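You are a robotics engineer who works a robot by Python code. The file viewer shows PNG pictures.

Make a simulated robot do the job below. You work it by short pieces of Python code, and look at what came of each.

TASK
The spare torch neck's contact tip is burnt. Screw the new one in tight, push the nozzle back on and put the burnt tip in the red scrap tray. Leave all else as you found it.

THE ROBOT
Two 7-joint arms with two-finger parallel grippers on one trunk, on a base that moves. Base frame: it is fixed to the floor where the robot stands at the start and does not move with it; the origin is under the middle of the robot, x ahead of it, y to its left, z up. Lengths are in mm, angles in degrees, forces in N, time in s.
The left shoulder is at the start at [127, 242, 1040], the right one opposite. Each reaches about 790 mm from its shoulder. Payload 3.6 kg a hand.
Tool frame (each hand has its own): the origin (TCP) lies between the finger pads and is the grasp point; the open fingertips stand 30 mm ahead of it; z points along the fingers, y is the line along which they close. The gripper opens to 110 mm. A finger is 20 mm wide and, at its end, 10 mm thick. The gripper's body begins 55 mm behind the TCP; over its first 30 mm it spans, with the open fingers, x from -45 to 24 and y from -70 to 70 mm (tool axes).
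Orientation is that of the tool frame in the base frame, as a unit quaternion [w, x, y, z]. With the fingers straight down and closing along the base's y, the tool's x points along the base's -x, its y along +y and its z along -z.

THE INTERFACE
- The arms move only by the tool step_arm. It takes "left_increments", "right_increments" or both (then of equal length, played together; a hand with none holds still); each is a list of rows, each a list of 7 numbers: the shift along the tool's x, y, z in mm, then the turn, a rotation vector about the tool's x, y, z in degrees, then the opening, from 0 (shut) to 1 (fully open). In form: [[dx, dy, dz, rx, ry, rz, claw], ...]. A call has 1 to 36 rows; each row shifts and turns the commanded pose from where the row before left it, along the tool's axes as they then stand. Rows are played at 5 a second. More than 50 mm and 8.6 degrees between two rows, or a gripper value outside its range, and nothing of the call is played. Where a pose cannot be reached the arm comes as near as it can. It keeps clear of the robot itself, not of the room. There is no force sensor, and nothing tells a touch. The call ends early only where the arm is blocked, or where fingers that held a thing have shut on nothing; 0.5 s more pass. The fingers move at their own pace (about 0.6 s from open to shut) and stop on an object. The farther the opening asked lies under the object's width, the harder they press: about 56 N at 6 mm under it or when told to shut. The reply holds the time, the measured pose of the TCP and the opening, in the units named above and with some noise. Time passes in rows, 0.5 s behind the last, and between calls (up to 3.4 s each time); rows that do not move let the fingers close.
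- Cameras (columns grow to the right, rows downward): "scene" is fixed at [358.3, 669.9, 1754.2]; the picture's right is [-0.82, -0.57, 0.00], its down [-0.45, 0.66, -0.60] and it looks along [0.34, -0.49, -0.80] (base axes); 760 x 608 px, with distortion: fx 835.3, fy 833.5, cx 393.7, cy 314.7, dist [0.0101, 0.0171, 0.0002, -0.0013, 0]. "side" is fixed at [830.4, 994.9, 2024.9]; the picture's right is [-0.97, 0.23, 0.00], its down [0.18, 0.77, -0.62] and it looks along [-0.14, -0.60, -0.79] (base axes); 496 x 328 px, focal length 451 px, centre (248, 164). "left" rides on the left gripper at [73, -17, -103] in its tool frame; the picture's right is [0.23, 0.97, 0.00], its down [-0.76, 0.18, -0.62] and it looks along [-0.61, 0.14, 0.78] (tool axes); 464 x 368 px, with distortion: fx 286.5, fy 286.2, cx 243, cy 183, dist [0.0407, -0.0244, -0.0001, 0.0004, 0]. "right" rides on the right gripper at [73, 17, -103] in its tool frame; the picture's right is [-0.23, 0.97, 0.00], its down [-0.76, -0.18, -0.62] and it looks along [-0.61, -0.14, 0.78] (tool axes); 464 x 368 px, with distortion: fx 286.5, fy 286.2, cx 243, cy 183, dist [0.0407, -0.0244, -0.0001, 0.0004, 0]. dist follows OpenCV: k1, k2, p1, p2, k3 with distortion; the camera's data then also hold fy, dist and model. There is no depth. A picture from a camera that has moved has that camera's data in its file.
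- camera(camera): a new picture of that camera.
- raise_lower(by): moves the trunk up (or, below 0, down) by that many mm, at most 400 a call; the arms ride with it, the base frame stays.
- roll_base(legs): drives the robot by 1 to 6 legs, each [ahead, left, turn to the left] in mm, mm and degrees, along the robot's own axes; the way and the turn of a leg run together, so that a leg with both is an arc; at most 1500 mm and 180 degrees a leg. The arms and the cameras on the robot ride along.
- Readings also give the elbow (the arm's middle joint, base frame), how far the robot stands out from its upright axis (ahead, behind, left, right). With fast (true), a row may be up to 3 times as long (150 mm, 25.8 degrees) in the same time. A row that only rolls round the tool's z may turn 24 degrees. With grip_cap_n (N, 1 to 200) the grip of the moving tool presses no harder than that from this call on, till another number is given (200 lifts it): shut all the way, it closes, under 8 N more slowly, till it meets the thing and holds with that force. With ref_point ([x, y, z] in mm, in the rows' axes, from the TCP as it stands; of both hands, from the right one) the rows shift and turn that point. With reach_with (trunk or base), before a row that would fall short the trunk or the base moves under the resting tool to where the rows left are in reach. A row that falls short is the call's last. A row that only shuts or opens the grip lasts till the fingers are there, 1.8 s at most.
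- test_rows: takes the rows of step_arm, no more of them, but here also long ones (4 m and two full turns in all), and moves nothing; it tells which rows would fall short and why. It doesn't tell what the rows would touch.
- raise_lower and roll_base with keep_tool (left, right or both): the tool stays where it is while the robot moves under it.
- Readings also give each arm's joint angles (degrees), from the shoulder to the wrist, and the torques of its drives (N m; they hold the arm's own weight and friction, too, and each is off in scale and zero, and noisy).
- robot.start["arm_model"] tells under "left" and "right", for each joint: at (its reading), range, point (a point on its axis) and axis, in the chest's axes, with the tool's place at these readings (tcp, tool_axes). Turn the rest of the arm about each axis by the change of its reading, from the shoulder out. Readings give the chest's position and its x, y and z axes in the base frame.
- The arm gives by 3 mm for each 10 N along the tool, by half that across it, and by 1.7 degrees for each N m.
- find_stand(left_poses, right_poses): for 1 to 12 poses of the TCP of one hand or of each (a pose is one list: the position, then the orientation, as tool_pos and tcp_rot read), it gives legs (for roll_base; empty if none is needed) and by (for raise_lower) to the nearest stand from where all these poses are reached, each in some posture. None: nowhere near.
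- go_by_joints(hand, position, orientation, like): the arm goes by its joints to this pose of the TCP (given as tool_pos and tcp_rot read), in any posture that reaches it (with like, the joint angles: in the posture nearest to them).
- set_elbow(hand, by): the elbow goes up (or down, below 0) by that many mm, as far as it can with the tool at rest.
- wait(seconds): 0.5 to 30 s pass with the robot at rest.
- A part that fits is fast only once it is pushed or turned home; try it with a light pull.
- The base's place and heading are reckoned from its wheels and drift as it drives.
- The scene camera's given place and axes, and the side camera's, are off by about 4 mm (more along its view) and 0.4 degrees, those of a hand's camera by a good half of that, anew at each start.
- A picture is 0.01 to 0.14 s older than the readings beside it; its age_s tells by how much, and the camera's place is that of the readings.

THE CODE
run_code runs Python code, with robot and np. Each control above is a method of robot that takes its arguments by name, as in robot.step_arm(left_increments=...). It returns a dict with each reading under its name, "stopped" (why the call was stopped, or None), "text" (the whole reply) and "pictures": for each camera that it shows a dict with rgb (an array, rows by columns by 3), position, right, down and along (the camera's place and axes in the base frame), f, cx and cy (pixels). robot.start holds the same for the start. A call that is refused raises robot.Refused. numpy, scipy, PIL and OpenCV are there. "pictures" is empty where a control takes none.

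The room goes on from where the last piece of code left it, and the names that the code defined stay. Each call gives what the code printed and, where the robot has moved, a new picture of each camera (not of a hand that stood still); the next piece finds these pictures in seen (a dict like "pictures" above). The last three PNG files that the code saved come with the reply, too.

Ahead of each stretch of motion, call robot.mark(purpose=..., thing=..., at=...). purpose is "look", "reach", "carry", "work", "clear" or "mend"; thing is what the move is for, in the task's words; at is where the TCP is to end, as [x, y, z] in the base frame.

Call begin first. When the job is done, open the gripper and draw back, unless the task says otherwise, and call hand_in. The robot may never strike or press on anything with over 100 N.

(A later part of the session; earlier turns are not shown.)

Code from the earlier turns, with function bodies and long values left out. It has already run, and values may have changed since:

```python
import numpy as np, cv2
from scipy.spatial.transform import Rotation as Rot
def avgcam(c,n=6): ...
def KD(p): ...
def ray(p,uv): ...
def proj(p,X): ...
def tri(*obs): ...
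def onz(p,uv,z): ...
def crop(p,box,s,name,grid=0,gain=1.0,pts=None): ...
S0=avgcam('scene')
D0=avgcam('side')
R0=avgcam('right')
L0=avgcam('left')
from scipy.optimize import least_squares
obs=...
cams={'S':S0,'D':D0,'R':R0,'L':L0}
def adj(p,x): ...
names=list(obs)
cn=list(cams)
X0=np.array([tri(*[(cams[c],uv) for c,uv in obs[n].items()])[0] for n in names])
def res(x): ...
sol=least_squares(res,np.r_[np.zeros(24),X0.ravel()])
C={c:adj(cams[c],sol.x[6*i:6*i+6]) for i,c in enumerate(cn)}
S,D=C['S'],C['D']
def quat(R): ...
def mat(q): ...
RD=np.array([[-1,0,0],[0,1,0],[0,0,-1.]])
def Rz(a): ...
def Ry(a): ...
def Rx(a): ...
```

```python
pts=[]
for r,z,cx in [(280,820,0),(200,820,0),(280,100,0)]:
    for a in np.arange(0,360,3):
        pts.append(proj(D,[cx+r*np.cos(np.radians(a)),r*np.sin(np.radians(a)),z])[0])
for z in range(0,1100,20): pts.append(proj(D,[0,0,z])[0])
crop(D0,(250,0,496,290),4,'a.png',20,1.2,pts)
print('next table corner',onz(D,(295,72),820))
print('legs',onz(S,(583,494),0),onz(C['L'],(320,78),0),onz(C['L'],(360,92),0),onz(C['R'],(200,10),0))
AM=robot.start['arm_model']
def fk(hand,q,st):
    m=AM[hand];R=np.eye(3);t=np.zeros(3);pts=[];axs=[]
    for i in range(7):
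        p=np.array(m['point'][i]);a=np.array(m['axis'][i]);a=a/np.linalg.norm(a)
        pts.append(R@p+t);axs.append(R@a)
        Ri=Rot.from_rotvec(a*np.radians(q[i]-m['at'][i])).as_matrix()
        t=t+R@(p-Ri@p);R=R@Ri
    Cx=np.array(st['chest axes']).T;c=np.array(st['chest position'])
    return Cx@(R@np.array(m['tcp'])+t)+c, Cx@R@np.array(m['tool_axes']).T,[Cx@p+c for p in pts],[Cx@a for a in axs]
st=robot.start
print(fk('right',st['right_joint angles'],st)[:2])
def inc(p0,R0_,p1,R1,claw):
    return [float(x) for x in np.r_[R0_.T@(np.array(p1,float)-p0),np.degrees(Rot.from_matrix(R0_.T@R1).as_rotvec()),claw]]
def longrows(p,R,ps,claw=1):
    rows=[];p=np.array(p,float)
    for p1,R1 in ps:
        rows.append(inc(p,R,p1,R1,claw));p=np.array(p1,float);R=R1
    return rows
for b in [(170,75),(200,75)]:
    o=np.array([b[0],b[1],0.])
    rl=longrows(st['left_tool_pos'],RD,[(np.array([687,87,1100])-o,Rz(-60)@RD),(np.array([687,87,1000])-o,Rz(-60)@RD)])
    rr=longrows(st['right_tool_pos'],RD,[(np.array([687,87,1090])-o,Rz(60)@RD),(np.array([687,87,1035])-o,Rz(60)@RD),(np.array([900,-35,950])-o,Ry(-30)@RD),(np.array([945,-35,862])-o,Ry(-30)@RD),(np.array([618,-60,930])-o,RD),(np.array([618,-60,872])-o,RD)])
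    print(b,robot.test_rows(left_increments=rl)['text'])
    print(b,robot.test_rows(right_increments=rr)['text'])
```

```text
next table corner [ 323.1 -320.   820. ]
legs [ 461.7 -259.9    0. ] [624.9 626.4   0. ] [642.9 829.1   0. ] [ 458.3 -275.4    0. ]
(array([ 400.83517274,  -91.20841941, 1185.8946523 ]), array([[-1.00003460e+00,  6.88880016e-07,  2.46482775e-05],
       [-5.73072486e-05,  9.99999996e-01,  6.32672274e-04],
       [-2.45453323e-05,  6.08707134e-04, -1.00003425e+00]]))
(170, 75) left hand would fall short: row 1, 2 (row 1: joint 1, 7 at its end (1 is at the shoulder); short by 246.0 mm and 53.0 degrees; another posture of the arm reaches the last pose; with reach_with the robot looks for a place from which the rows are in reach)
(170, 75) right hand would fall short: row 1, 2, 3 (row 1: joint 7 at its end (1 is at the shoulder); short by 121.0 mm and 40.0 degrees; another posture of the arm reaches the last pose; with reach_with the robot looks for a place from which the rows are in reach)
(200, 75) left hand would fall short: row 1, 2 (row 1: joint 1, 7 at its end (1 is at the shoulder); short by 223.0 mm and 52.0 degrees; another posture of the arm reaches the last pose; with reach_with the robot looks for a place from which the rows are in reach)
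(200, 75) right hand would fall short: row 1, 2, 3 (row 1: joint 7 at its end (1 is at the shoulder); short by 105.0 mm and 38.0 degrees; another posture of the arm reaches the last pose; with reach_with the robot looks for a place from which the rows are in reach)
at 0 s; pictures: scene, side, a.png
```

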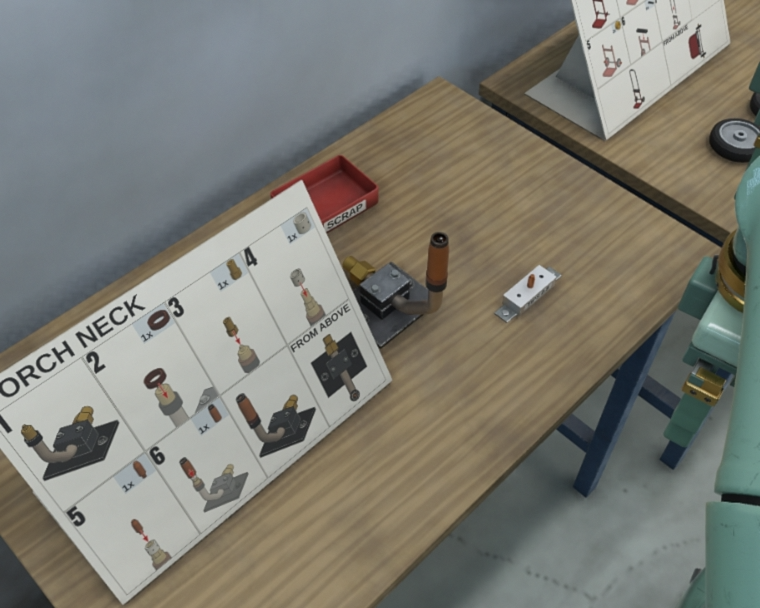

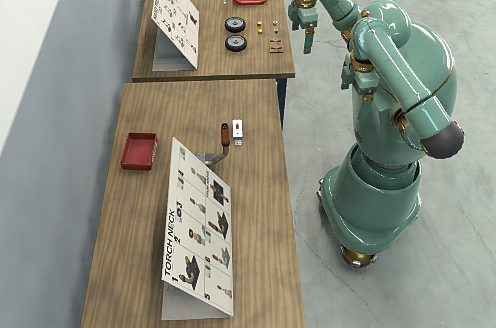

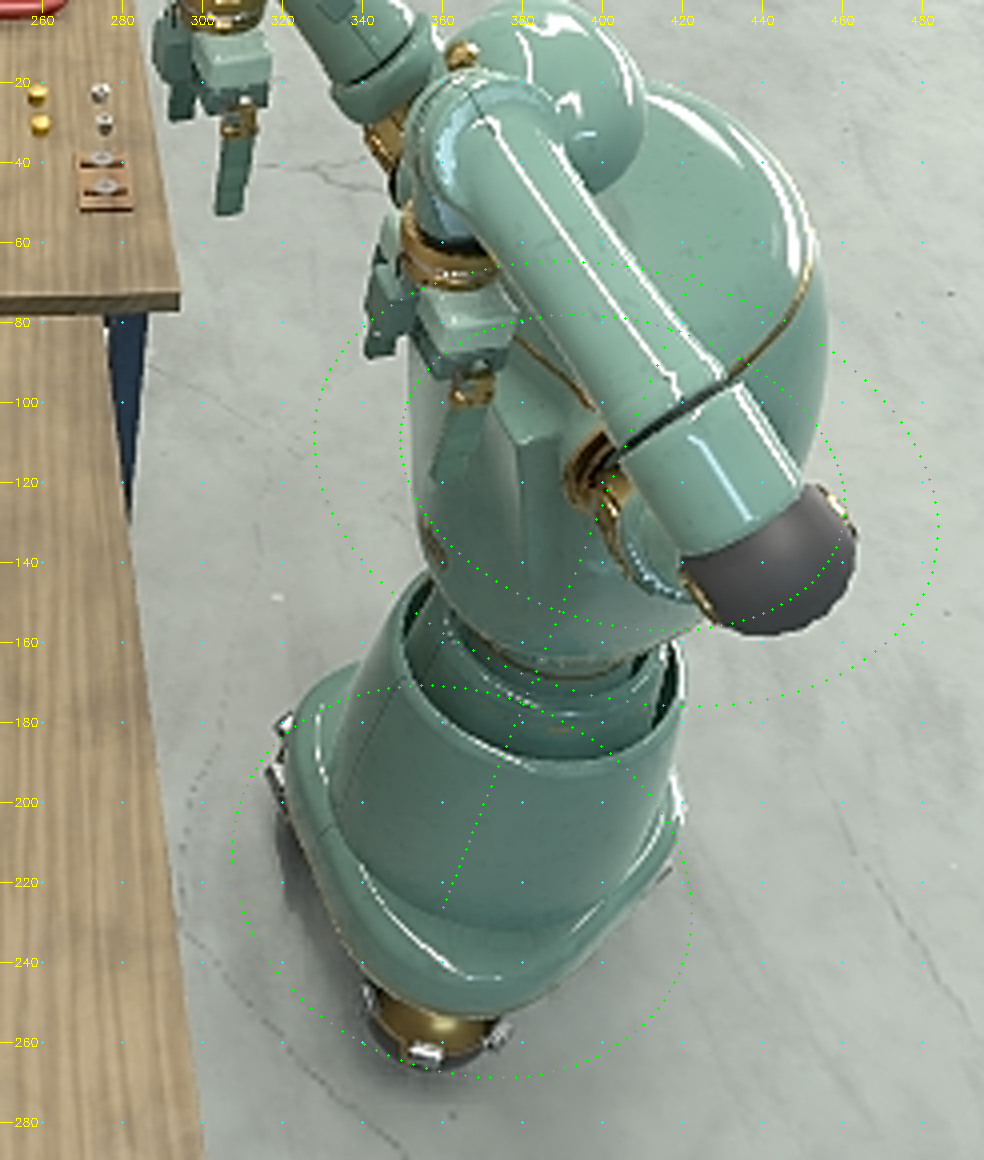

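```python
def ik(hand,p,R,st,q0,elz=None,w=0.02):
    rg=np.array(AM[hand]['range'],float);rg[6]=[-720,720]
    q0=np.clip(np.array(q0,float),rg[:,0]+.01,rg[:,1]-.01)
    def f(q):
        P_,R_,pts,_=fk(hand,q,st)
        r=list(P_-p)+list(3*np.degrees(Rot.from_matrix(R_@R.T).as_rotvec()))+list(w*(q-q0)[:6])+[1e-4*(q-q0)[6]]
        if elz is not None:r.append(.1*(pts[3][2]-elz))
        return r
    s=least_squares(f,q0,bounds=(rg[:,0],rg[:,1]))
    return s.x.round(1),round(float(np.linalg.norm(s.fun[:6])),1),fk(hand,s.x,st)[2][3].round()
def shifted(st,b,h=0):
    s=dict(st);s['chest position']=Rz(h)@np.array(st['chest position'])+np.array([b[0],b[1],0]);s['chest axes']=(Rz(h)@np.array(st['chest axes']).T).T;return s
for b in [(200,75),(190,30)]:
    s=shifted(st,b);print(b)
    q=st['left_joint angles']
    for p in [(687,87,1110),(687,87,1000),(600,280,1100),(580,300,930)]:
        q,e,el=ik('left',np.array(p),Rz(45)@RD,s,q);print('L',p,q,e,el)
    q=st['right_joint angles']
    for p,R in [((687,87,1090),RD),((687,87,1035),RD),((900,-35,950),Ry(-30)@RD),((945,-35,862),Ry(-30)@RD),((618,-60,930),RD),((618,-60,872),RD),((687,87,1090),RD),((687,87,1035),RD)]:
        q,e,el=ik('right',np.array(p),R,s,q);print('R',p,q,e,el)
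```

```text
(200, 75)
L (687, 87, 1110) [ 145.    10.6  -92.3   79.3  -98.8  126.  -108.1] 0.0 [ 575.  344. 1228.]
L (687, 87, 1000) [ 132.3   14.4  -92.5   94.  -102.6  112.4  -92.2] 0.0 [ 609.  365. 1168.]
L (600, 280, 1100) [ 151.1   48.9  -91.2  115.   -99.   133.4 -112.9] 0.0 [ 492.  531. 1195.]
L (580, 300, 930) [ 132.2   61.1  -97.8  139.  -107.2  109.9  -93.4] 0.0 [ 489.  574. 1110.]
R (687, 87, 1090) [ 142.1    6.9  -91.2   78.3  -99.7  123.6 -149.1] 0.0 [ 585. -177. 1217.]
R (687, 87, 1035) [ 135.7    8.9  -91.1   86.1 -101.5  116.7 -140.9] 0.0 [ 603. -187. 1187.]
R (900, -35, 950) [ 122.9   21.6 -100.2   78.6 -125.8   85.9 -145.1] 0.0 [ 618. -256. 1114.]
R (945, -35, 862) [ 111.6   15.9 -100.6   64.1 -127.6   75.5 -146.9] 0.0 [ 635. -226. 1056.]
R (618, -60, 930) [ 129.1   39.7  -96.7  127.  -105.   103.9 -126.8] 0.0 [ 569. -345. 1131.]
R (618, -60, 872) [ 122.6   39.4 -101.5  129.2 -111.8   97.6 -121.8] 0.0 [ 579. -344. 1101.]
R (687, 87, 1090) [ 142.8    6.9  -92.2   78.3  -98.3  122.6 -149. ] 0.0 [ 583. -177. 1220.]
R (687, 87, 1035) [ 136.5    8.9  -92.1   86.1 -100.1  115.6 -140.7] 0.0 [ 601. -187. 1190.]
(190, 30)
L (687, 87, 1110) [ 145.4   17.5  -93.9   83.   -99.8  126.9 -112.1] 0.0 [ 560.  336. 1226.]
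L (687, 87, 1000) [ 132.7   21.7  -93.8   97.6 -103.3  113.1  -96.5] 0.0 [ 590.  359. 1166.]
L (600, 280, 1100) [ 154.5   55.   -96.7  113.6 -104.   137.7 -124.2] 0.0 [ 458.  509. 1185.]
L (580, 300, 930) [ 136.9   69.3 -103.7  136.7 -109.8  112.6 -105.5] 0.0 [ 440.  552. 1100.]
R (687, 87, 1090) [ 142.1   -2.3  -92.4   66.7 -100.   124.3 -152.2] 0.0 [ 574. -171. 1215.]
R (687, 87, 1035) [ 135.6    0.   -92.    75.2 -101.5  117.  -143.2] 0.0 [ 593. -184. 1185.]
R (900, -35, 950) [ 122.7   13.1 -101.    70.2 -124.    85.3 -144.8] 0.0 [ 618. -256. 1115.]
R (945, -35, 862) [ 111.2    6.8 -101.1   53.6 -125.4   75.2 -148.2] 0.0 [ 630. -221. 1054.]
R (618, -60, 930) [ 128.6   30.6  -96.5  121.  -103.9  102.  -123.2] 0.0 [ 583. -347. 1138.]
R (618, -60, 872) [ 122.4   30.1 -101.1  123.  -110.1   96.  -118.2] 0.0 [ 593. -345. 1107.]
R (687, 87, 1090) [ 142.9   -2.4  -93.6   66.7  -98.2  123.2 -152. ] 0.0 [ 572. -171. 1218.]
R (687, 87, 1035) [ 136.5   -0.   -93.2   75.2  -99.8  115.8 -143. ] 0.0 [ 591. -184. 1189.]
at 0 s; pictures: none, as the robot has not moved
```

```python
robot.mark(purpose='reach',thing='nozzle',at=[552,255,1195])
st=robot.roll_base(legs=[[200,42,0]])
print(st['text'])
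```

```text
time_s: 3.3
left_tool_pos: [549.3, 257.2, 1195.1]
left_tcp_rot: [0.0, -0.004, 1.0, -0.001]
left_width: 110.1
left_joint angles: [169.6, 45.7, -96.4, 104.8, -97.1, 149.4, -172.5]
left_joint torques: [7.22, -3.73, 3.73, -3.81, 0.02, -0.05, 0.06]
left_elbow: [440.7, 491.2, 1250.8]
right_tool_pos: [600.6, -47.2, 1186.6]
right_tcp_rot: [-0.001, -0.002, 1.0, 0.0]
right_width: 110.1
right_joint angles: [157.3, 24.5, -88.5, 91.9, -94.7, 138.3, -156.6]
right_joint torques: [6.56, 0.29, 4.08, -3.39, -0.06, -0.15, 0.12]
right_elbow: [513.9, -299.2, 1266.2]
trunk travel left (down, up): [-159.0, 604.0]
robot x, y, heading: [200.5, 46.1, 0.3]
stands out: [455.0, 314.0, 512.0, 407.0]
chest position: [307.7, 43.7, 1046.4]
chest axes: [[0.9535, 0.003, -0.3013], [-0.0031, 1.0, 0.0002], [0.3013, 0.0008, 0.9535]]
at 3 s; pictures: scene, right, left, side
```

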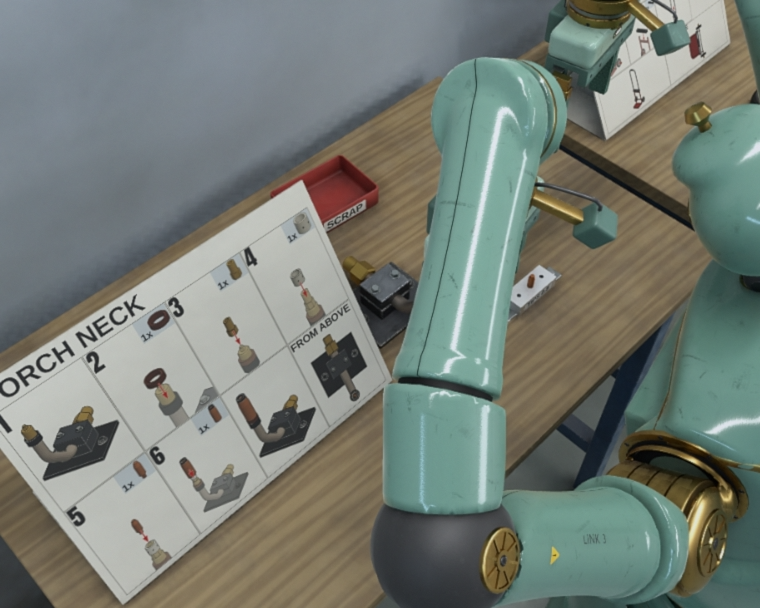

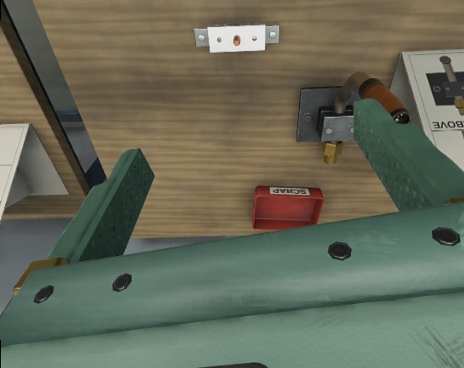

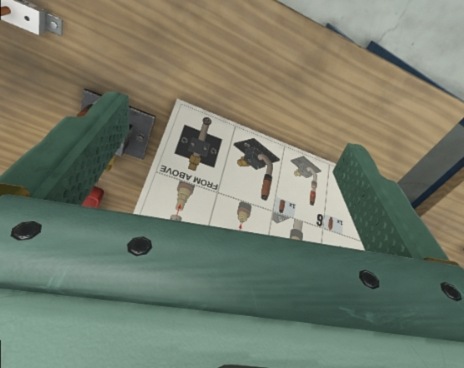

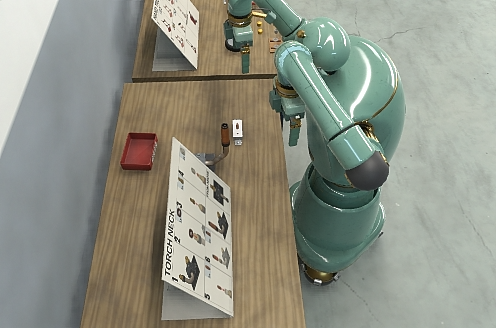

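```python
R1=avgcam('right',8);L1=avgcam('left',8)
print(R1['last'].keys())
print({k:R1[k] for k in ['position','right','down','along']})
print([robot.camera(camera='right')['pictures']['right']['position'] for i in range(4)])
XW=dict(zip(names,sol.x[24:].reshape(-1,3)))
crop(R1,(290,60,420,170),9,'a.png',10,1.3,proj(R1,list(XW.values())))
crop(R1,(188,15,288,60),12,'b.png',10,1.0,proj(R1,list(XW.values())))
crop(L1,(0,0,170,170),7,'c.png',10,1.0,proj(L1,list(XW.values())))
```

```text
dict_keys(['stopped', 'text', 'taken', 'pictures'])
{'position': array([ 527.9,  -28.7, 1290.5]), 'right': array([2.234e-01, 9.748e-01, 3.000e-04]), 'down': array([ 0.7629, -0.175 ,  0.6224]), 'along': array([ 0.6067, -0.1388, -0.7826])}
[array([ 527.9,  -28.7, 1290.5]), array([ 527.9,  -28.7, 1290.5]), array([ 527.9,  -28.7, 1290.5]), array([ 527.9,  -28.7, 1290.5])]
at 3 s; pictures: a.png, b.png, c.png
```

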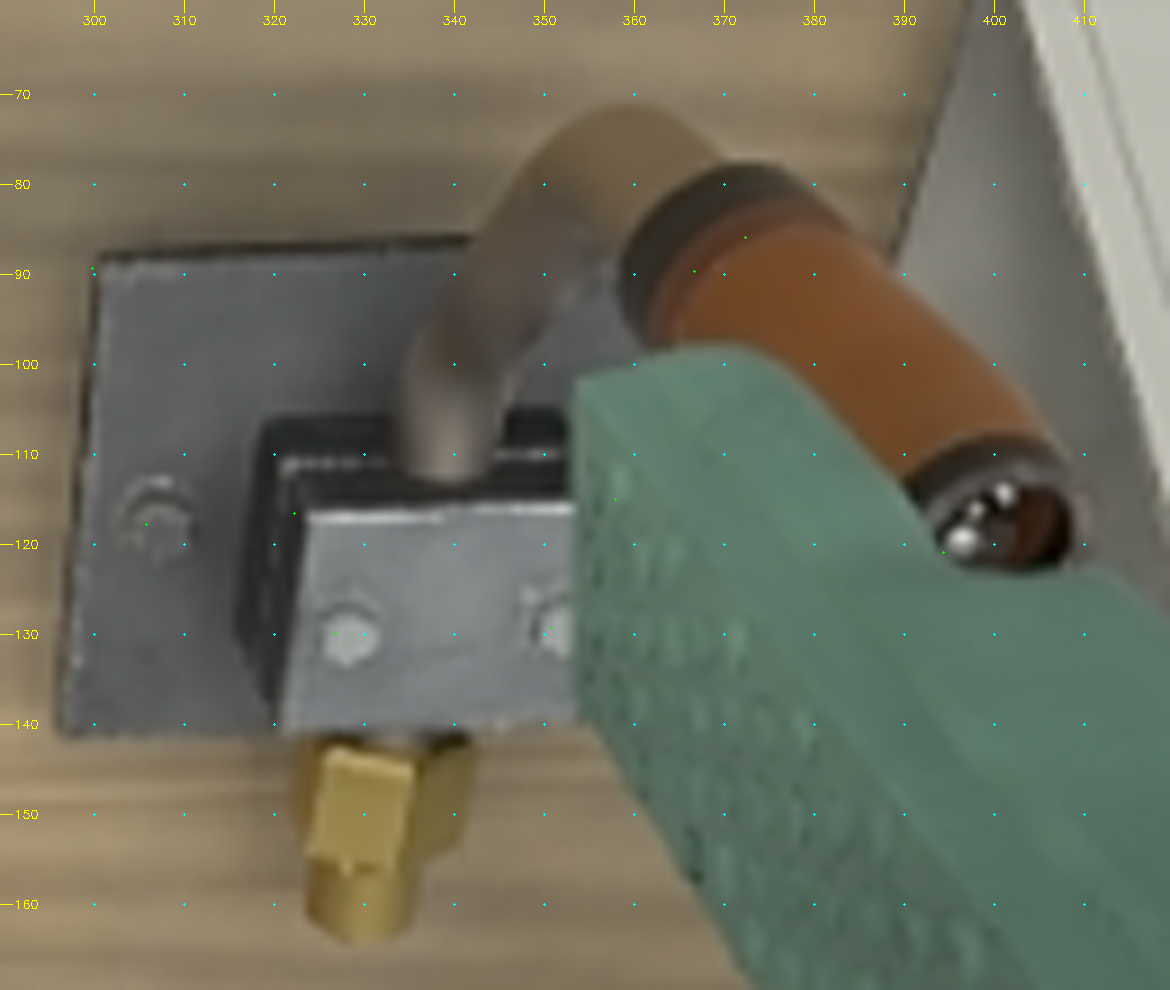

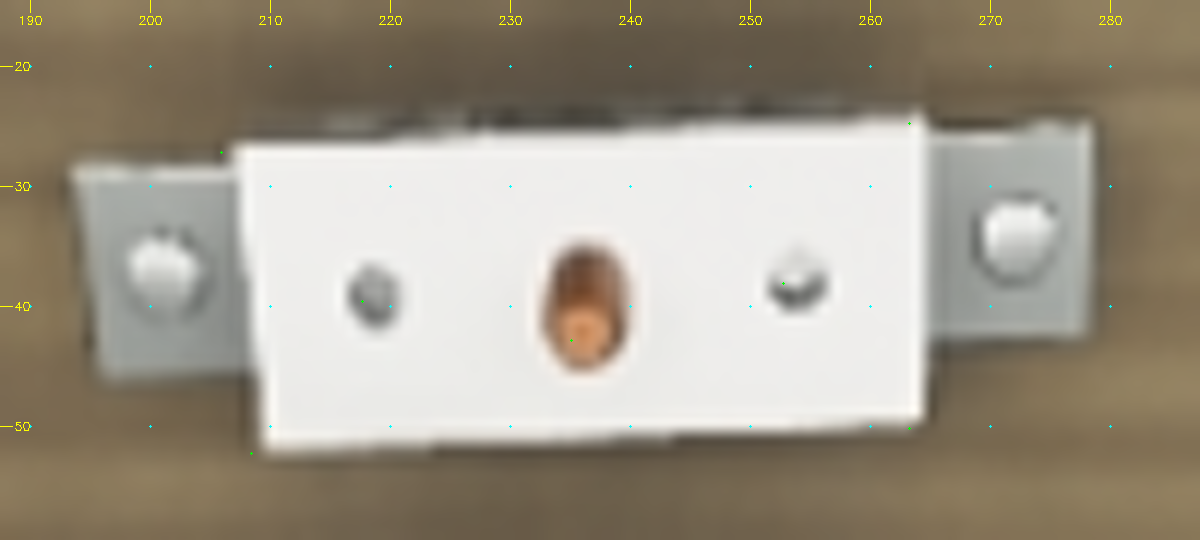

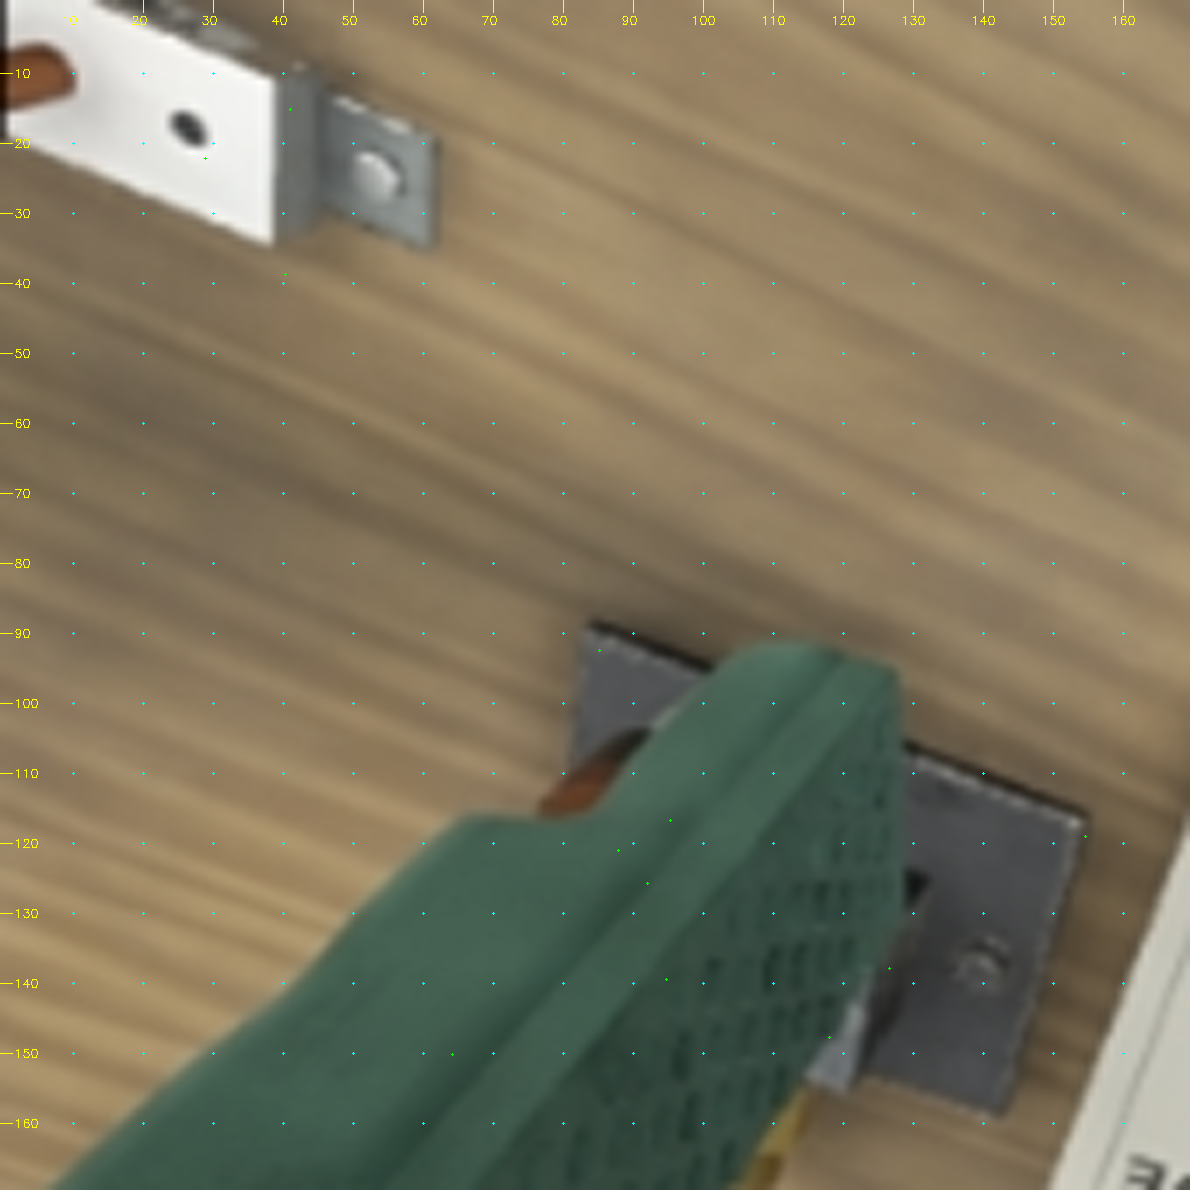

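```python
add={'h1':{'R1':(207,26.5)},'h2':{'R1':(264.6,24),'L1':(39,11.5)},'h3':{'R1':(264.5,49.5),'L1':(38.7,34.7)},'h4':{'R1':(209.3,52)},
'o1':{'R1':(218.7,39.2)},'o3':{'R1':(254,37.7),'L1':(26.4,17.9)},'tiptop':{'R1':(236,42.3)},
'c1':{'R1':(323.6,116.5)},'b1':{'R1':(328.4,130.5)},'p2':{'R1':(300.7,89.2),'L1':(83.3,90)},'p1':{'L1':(154,117)},'pb':{'R1':(307,118.3)},
'ntop':{'R1':(401.5,118)},'ring':{'R1':(370.5,89)}}
for n in add: obs[n].update(add[n])
cams.update({'R1':R1,'L1':L1})
def BA(verbose=True):
    global XW,C,names
    names=[n for n in obs if len(obs[n])>1];cn=list(cams);nc=len(cn)
    X0=np.array([tri(*[(cams[c],uv) for c,uv in obs[n].items()])[0] for n in names])
    def mk(x):
        cs={}
        for i,c in enumerate(cn):
            p=cams[c];d=x[6*i:6*i+6].copy()
            if c[0] in 'RL':
                m=x[6*nc:6*nc+6] if c[0]=='R' else x[6*nc+6:6*nc+12]
                A=np.array([p['right'],p['down'],p['along']]).T
                d+=np.r_[A@m[:3],A@m[3:]]
            cs[c]=adj(p,d)
        return cs
    def res(x):
        cs=mk(x);X=x[6*nc+12:].reshape(-1,3);r=[]
        for i,c in enumerate(cn):
            sp,sr=(5,.4) if c in('S','D') else ((np.array([3,3,1]),.15) if c in('R','L') else (.7,.12))
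            r+=list(x[6*i:6*i+3]/sp)+list(x[6*i+3:6*i+6]/sr)
        r+=list(x[6*nc:6*nc+12]/np.array([2,2,2.5,.22,.22,.22]*2))
        for j,n in enumerate(names):
            for c,uv in obs[n].items(): r+=list((proj(cs[c],X[j])[0]-uv)/(1.2 if n=='ring' else .45))
        return np.array(r)
    s=least_squares(res,np.r_[np.zeros(6*nc+12),X0.ravel()],loss='soft_l1')
    XW=dict(zip(names,s.x[6*nc+12:].reshape(-1,3)));C=mk(s.x)
    if verbose:
        for c,v in zip(cn+['mR','mL'],s.x[:6*nc+12].reshape(-1,6).round(2)):print(c,v)
        print(s.cost)
        for n in names:print(n,XW[n].round(1))
    return s
np.set_printoptions(suppress=True,linewidth=160)
BA()
t=robot.test_rows(left_increments=longrows(st['left_tool_pos'],RD,[((685,92,1085),Rz(15)@RD),((685,92,1000),Rz(15)@RD)],.5))
print(t.keys(),t['text'])
```

```text
S [-3.76  1.22 -0.33 -0.69 -0.08 -0.19]
D [-2.92 -0.32 -0.6   0.28 -0.03 -0.07]
R [ 0.08  1.96  0.11  0.04 -0.03  0.01]
L [-0.57 -0.74  0.08 -0.03 -0.   -0.  ]
R1 [ 0.02 -0.14 -0.02  0.    0.08 -0.04]
L1 [ 0.11  0.07 -0.05  0.02 -0.02  0.03]
mR [-0.31  0.39 -0.02  0.29 -0.04  0.13]
mL [ 0.07  0.5   0.85 -0.05  0.05 -0.08]
9.618906625645945
h1 [591.2 -94.3 845.5]
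h2 [606.5 -16.6 844.6]
h3 [637.8 -22.5 845.3]
h4 [ 622.8 -100.7  845.7]
o1 [609.9 -83.  845.3]
o3 [619.  -34.2 845.7]
tiptop [614.5 -58.4 868.7]
c1 [747.2  49.3 873.5]
c2 [757.3 103.1 873.3]
b1 [769.2  54.  879.4]
b2 [776.5  90.8 879.3]
p1 [734.9 138.2 829.7]
p2 [713.3  24.2 830.7]
pb [761.9  28.3 839.2]
ntop [ 681.9   90.9 1034.6]
ring [682.9  90.1 952.1]
dict_keys(['stopped', 'text', 'every row is in reach', 'pictures']) every row is in reach
at 3 s; pictures: scene, side
```

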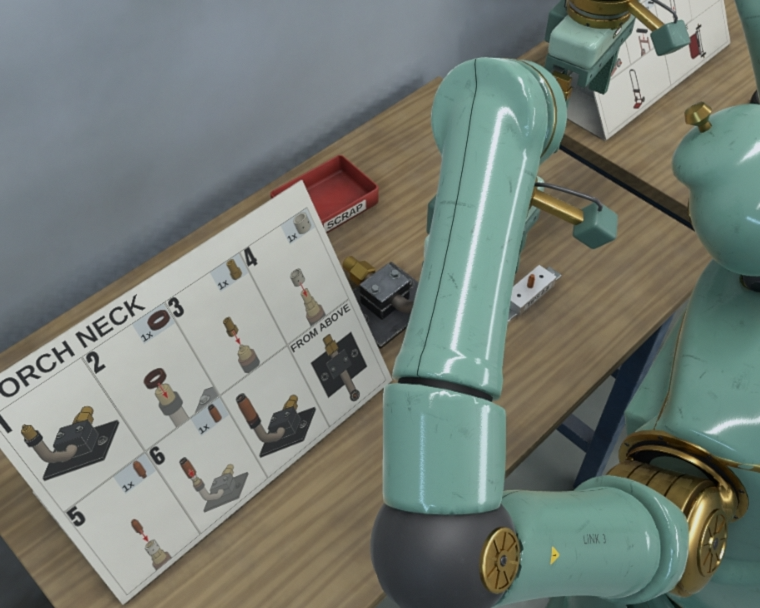

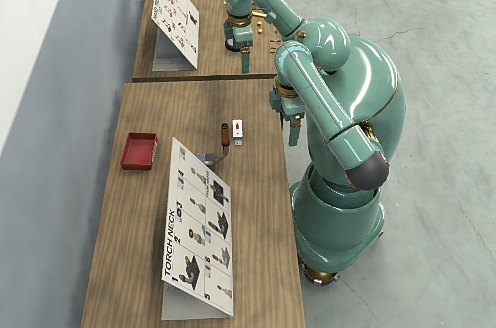

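```python
cmd={'left':[np.array([550.0,257.5,1195.3]),Rz(.35)@RD,1.0],'right':[np.array([600.8,-46.8,1186.4]),Rz(.2)@RD,1.0]}
log=[]
def ease(n):
    t=np.arange(1,n+1)/n;return t*t*(3-2*t)
def yawof(R):
    M=R@RD.T;return np.degrees(np.arctan2(M[1,0],M[0,0]))
def seg(a,p1,rotvec=(0,0,0),claw=None,n=8,lin=False):
    p0,R0_,c0=a;claw=c0 if claw is None else claw
    ss=np.arange(1,n+1)/n if lin else ease(n)
    return [[p0+(np.array(p1,float)-p0)*s,Rot.from_rotvec(np.radians(rotvec)*s).as_matrix()@R0_,c0+(claw-c0)*s] for s in ss]
def torows(hand,path):
    p,R,_=cmd[hand];rows=[]
    for p1,R1_,c in path:
        r=inc(p,R,p1,R1_,min(1,max(0,c)));rows.append([0.0 if abs(x)<1e-7 else x for x in r]);p,R=np.array(p1,float),R1_
    return rows
def report(h):
    p=np.array(st[h+'_tool_pos']);R=mat(st[h+'_tcp_rot'])
    print(h,'cmd',cmd[h][0].round(2),'yaw',round(yawof(cmd[h][1]),1),'dpos',(p-cmd[h][0]).round(1),'drot',np.degrees(Rot.from_matrix(R@cmd[h][1].T).as_rotvec()).round(2),'w',st[h+'_width'])
    print('   q',st[h+'_joint angles'],'tau',st[h+'_joint torques'],'el',st[h+'_elbow'])
def play(left=None,right=None,quiet=False,**kw):
    global st
    a={}
    if left:a['left_increments']=torows('left',left)
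    if right:a['right_increments']=torows('right',right)
    st=robot.step_arm(**a,**kw)
    if st['stopped']:print('STOPPED',st['text'])
    for h,pa in(('left',left),('right',right)):
        if pa:
            cmd[h]=[np.array(pa[-1][0],float),pa[-1][1],pa[-1][2]]
            if not quiet:report(h)
    log.append(({h:[cmd[h][0].copy(),cmd[h][1].copy(),cmd[h][2]] for h in cmd},{k:v for k,v in st.items() if k!='pictures'}))
    return st
def test(left=None,right=None):
    a={}
    if left:a['left_increments']=torows('left',left)
    if right:a['right_increments']=torows('right',right)
    return robot.test_rows(**a)['text']
pl=seg(cmd['left'],(682,91,1082),(0,0,-.35),.45,9)
r=test(left=pl);print(r)
if 'every' in r:
    robot.mark(purpose='reach',thing='nozzle',at=[682,91,1082])
    play(left=pl);print(st['text'])
```

```text
every row is in reach
left cmd [ 682.   91. 1082.] yaw 0.0 dpos [ 0.9 -0.4  1.6] drot [-0.11  0.23  0.11] w 48.8
   q [142.6, 17.9, -92.5, 89.0, -98.5, 122.2, -149.2] tau [14.2, 1.78, 5.9, -2.75, 0.06, 0.04, 0.03] el [578.8, 352.4, 1211.9]
time_s: 6.2
left_tool_pos: [682.9, 90.6, 1083.6]
left_tcp_rot: [-0.002, -0.001, 1.0, -0.001]
left_width: 48.8
left_joint angles: [142.6, 17.9, -92.5, 89.0, -98.5, 122.2, -149.2]
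left_joint torques: [14.2, 1.78, 5.9, -2.75, 0.06, 0.04, 0.03]
left_elbow: [578.8, 352.4, 1211.9]
right_tool_pos: [601.0, -47.1, 1186.3]
right_tcp_rot: [-0.001, -0.002, 1.0, 0.0]
right_width: 110.1
right_joint angles: [157.3, 24.5, -88.5, 91.9, -94.7, 138.3, -156.6]
right_joint torques: [6.83, 0.14, 3.92, -3.53, -0.04, 0.0, 0.08]
right_elbow: [520.2, -305.6, 1266.3]
left joints allow a turn about the tool's z of: [20.0, -340.0]
trunk travel left (down, up): [-159.0, 604.0]
robot x, y, heading: [200.3, 46.1, 0.3]
stands out: [541.0, 314.0, 371.0, 407.0]
chest position: [308.0, 43.8, 1046.3]
chest axes: [[0.9534, 0.003, -0.3018], [-0.0031, 1.0, 0.0], [0.3018, 0.0009, 0.9534]]
at 6 s; pictures: scene, left, side
```

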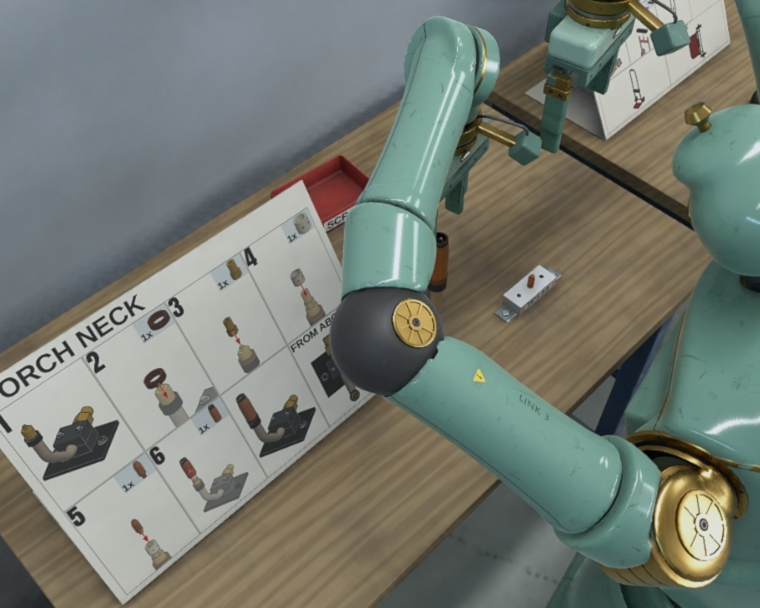

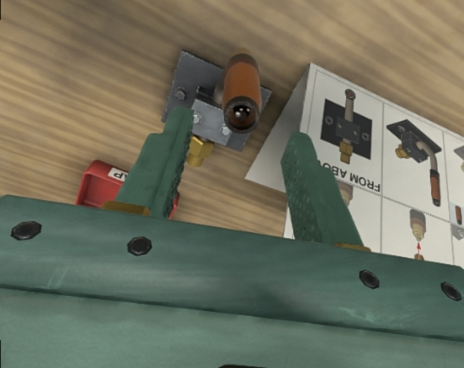

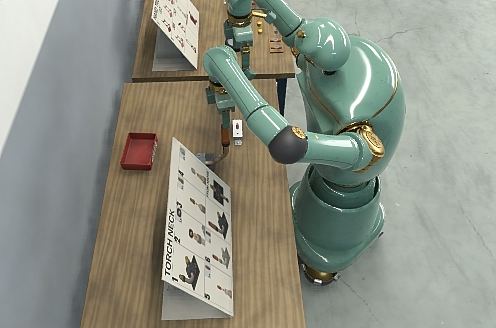

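```python
L2=avgcam('left',8);R2=avgcam('right',8)
def circ(c,r,n=48):
    a=np.linspace(0,2*np.pi,n,endpoint=False);return np.array(c,float)+np.c_[r*np.cos(a),r*np.sin(a),0*a]
pts=np.vstack([list(XW.values()),circ(XW['ntop'],10),circ([682,91,962],12),circ([682,91,1020],12)])
crop(L2,(150,35,330,175),7,'a.png',10,1.4,proj(L2,pts))
crop(R2,(290,50,464,200),7,'b.png',10,1.3,proj(R2,pts))
```

```text
at 6 s; pictures: a.png, b.png
```

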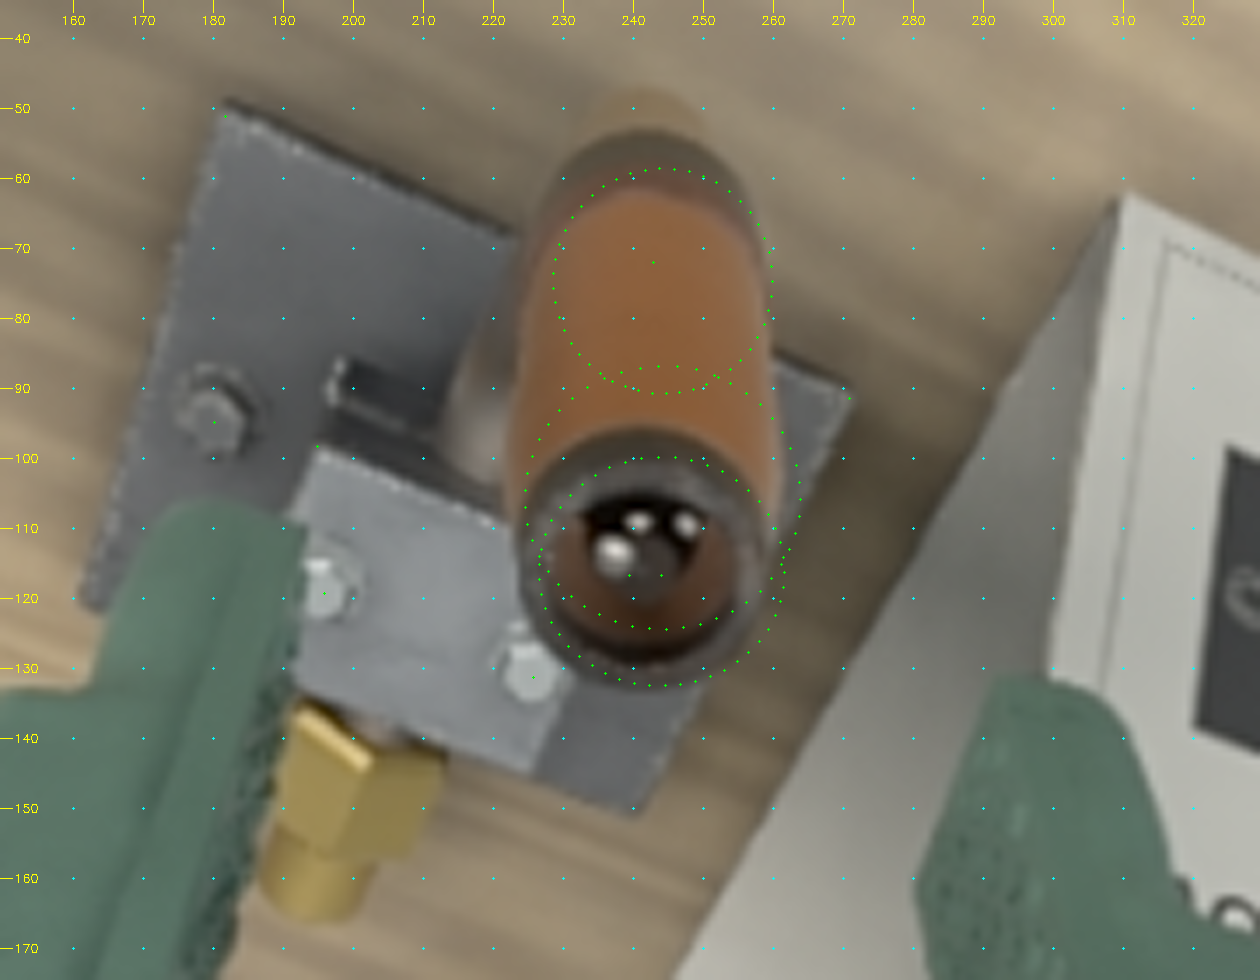

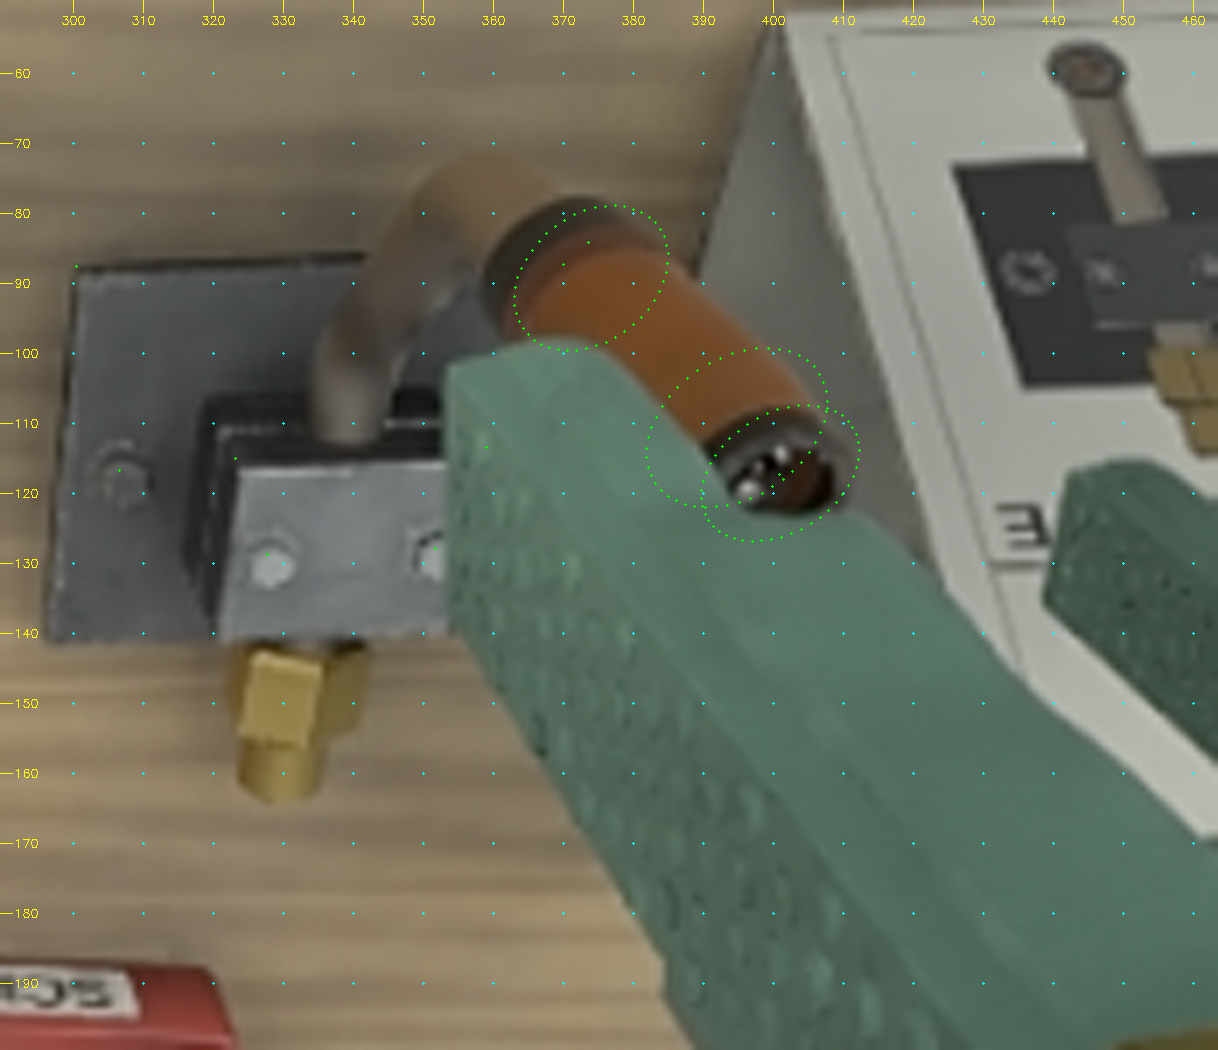

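```python
add={'ntop':{'L2':(241.3,117.2)},'p2':{'L2':(181.5,50.5)},'p1':{'L2':(271,91)},'pb':{'L2':(180,95)},'c1':{'L2':(194.8,98.3)},'b1':{'L2':(195.2,119.5)},'b2':{'L2':(225.2,131.3)},'ring':{'L2':(241.8,71)}}
for n in add: obs[n].update(add[n])
obs['ntop']['R1']=(401,118.5)
cams['L2']=L2
BA();
print(onz(L2,(241.3,117.2),XW['ntop'][2]))
```

```text
S [-3.77  0.5   1.25 -0.65 -0.06 -0.12]
D [-2.38 -0.6  -0.39  0.28 -0.02 -0.06]
R [ 0.45  2.07  0.09  0.03 -0.03  0.02]
L [-0.33 -0.58  0.08 -0.03 -0.    0.  ]
R1 [ 0.03 -0.2  -0.02  0.02  0.07 -0.04]
L1 [ 0.2   0.1  -0.04  0.02 -0.03  0.05]
L2 [-0.13  0.04 -0.04 -0.04  0.01 -0.02]
mR [-0.73  0.65  0.35  0.26  0.01  0.16]
mL [ 0.76  0.22  1.04 -0.07 -0.04 -0.19]
10.451916478447146
h1 [591.8 -94.3 846.2]
h2 [607.  -16.8 845.2]
h3 [638.4 -22.7 845.9]
h4 [ 623.4 -100.7  846.3]
o1 [610.5 -83.  846. ]
o3 [619.5 -34.4 846.3]
tiptop [615.  -58.5 869.3]
c1 [747.8  49.4 873.8]
c2 [757.9 103.  873.7]
b1 [770.1  53.9 879.8]
b2 [777.2  90.6 879.6]
p1 [735.2 138.1 830.1]
p2 [713.7  24.2 831.3]
pb [763.   28.4 839. ]
ntop [ 682.8   90.1 1034.8]
ring [683.2  89.6 952.3]
[ 682.4   89.4 1034.8]
at 6 s; pictures: none, as the robot has not moved
```

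```python
NZ=np.array([682.2,89.7,1003.])
pl=seg(cmd['left'],NZ,(0.08,-0.15,0),.36,7)
pl+=[[NZ,pl[-1][1],0.0]]
robot.mark(purpose='reach',thing='nozzle',at=list(NZ))
play(left=pl)
L3=avgcam('left',6)
crop(L3,(150,50,330,240),5,'a.png',10,1.3)
```

```text
left cmd [ 682.2   89.7 1003. ] yaw -0.0 dpos [ 0.1 -0.2  1.6] drot [-0.08 -0.19  0.34] w 24.3
   q [133.7, 20.3, -92.9, 99.3, -102.0, 112.6, -137.9] tau [14.37, -1.28, 7.31, -2.18, 0.51, -0.32, -0.01] el [597.8, 366.2, 1170.9]
at 9 s; pictures: scene, left, side, a.png
```

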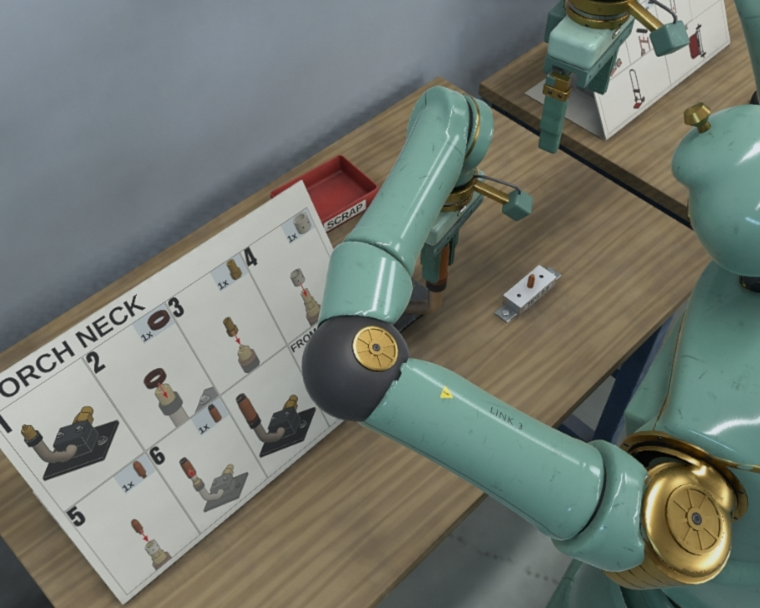

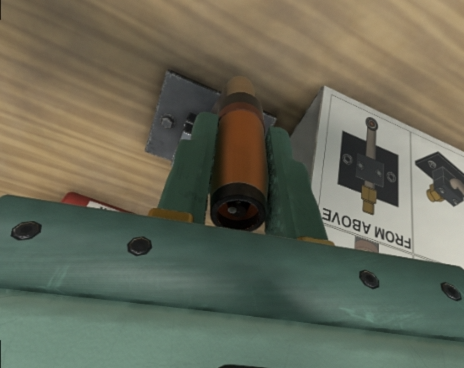

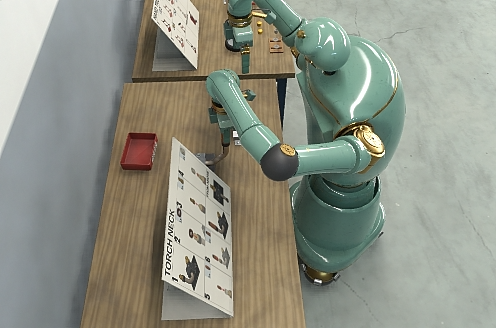

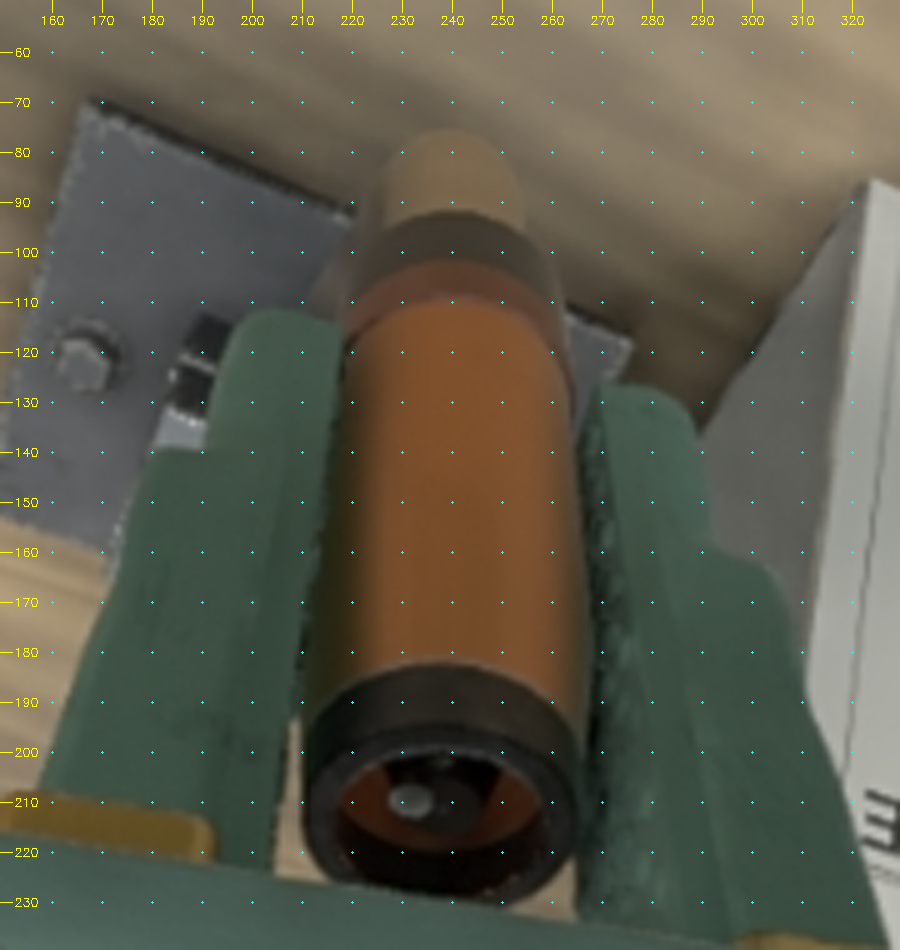

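```python
NZR=cmd['left'][1].copy(); NZmeas=(np.array(st['left_tool_pos']),mat(st['left_tcp_rot']),st['left_joint angles'])
robot.mark(purpose='work',thing='nozzle',at=list(NZ+[0,0,14]))
play(left=seg(cmd['left'],NZ+[0,0,14],n=5))
L4=avgcam('left',6)
crop(L4,(150,50,330,240),5,'a.png',10,1.3)
```

```text
left cmd [ 682.2   89.7 1017. ] yaw -0.0 dpos [-1.   1.7  1. ] drot [-0.08 -0.08  0.23] w 24.3
   q [135.2, 19.9, -92.7, 98.0, -101.1, 114.1, -139.4] tau [14.75, -0.98, 7.12, -2.82, 0.15, -0.58, -0.03] el [595.3, 364.5, 1178.3]
at 10 s; pictures: scene, left, side, a.png
```

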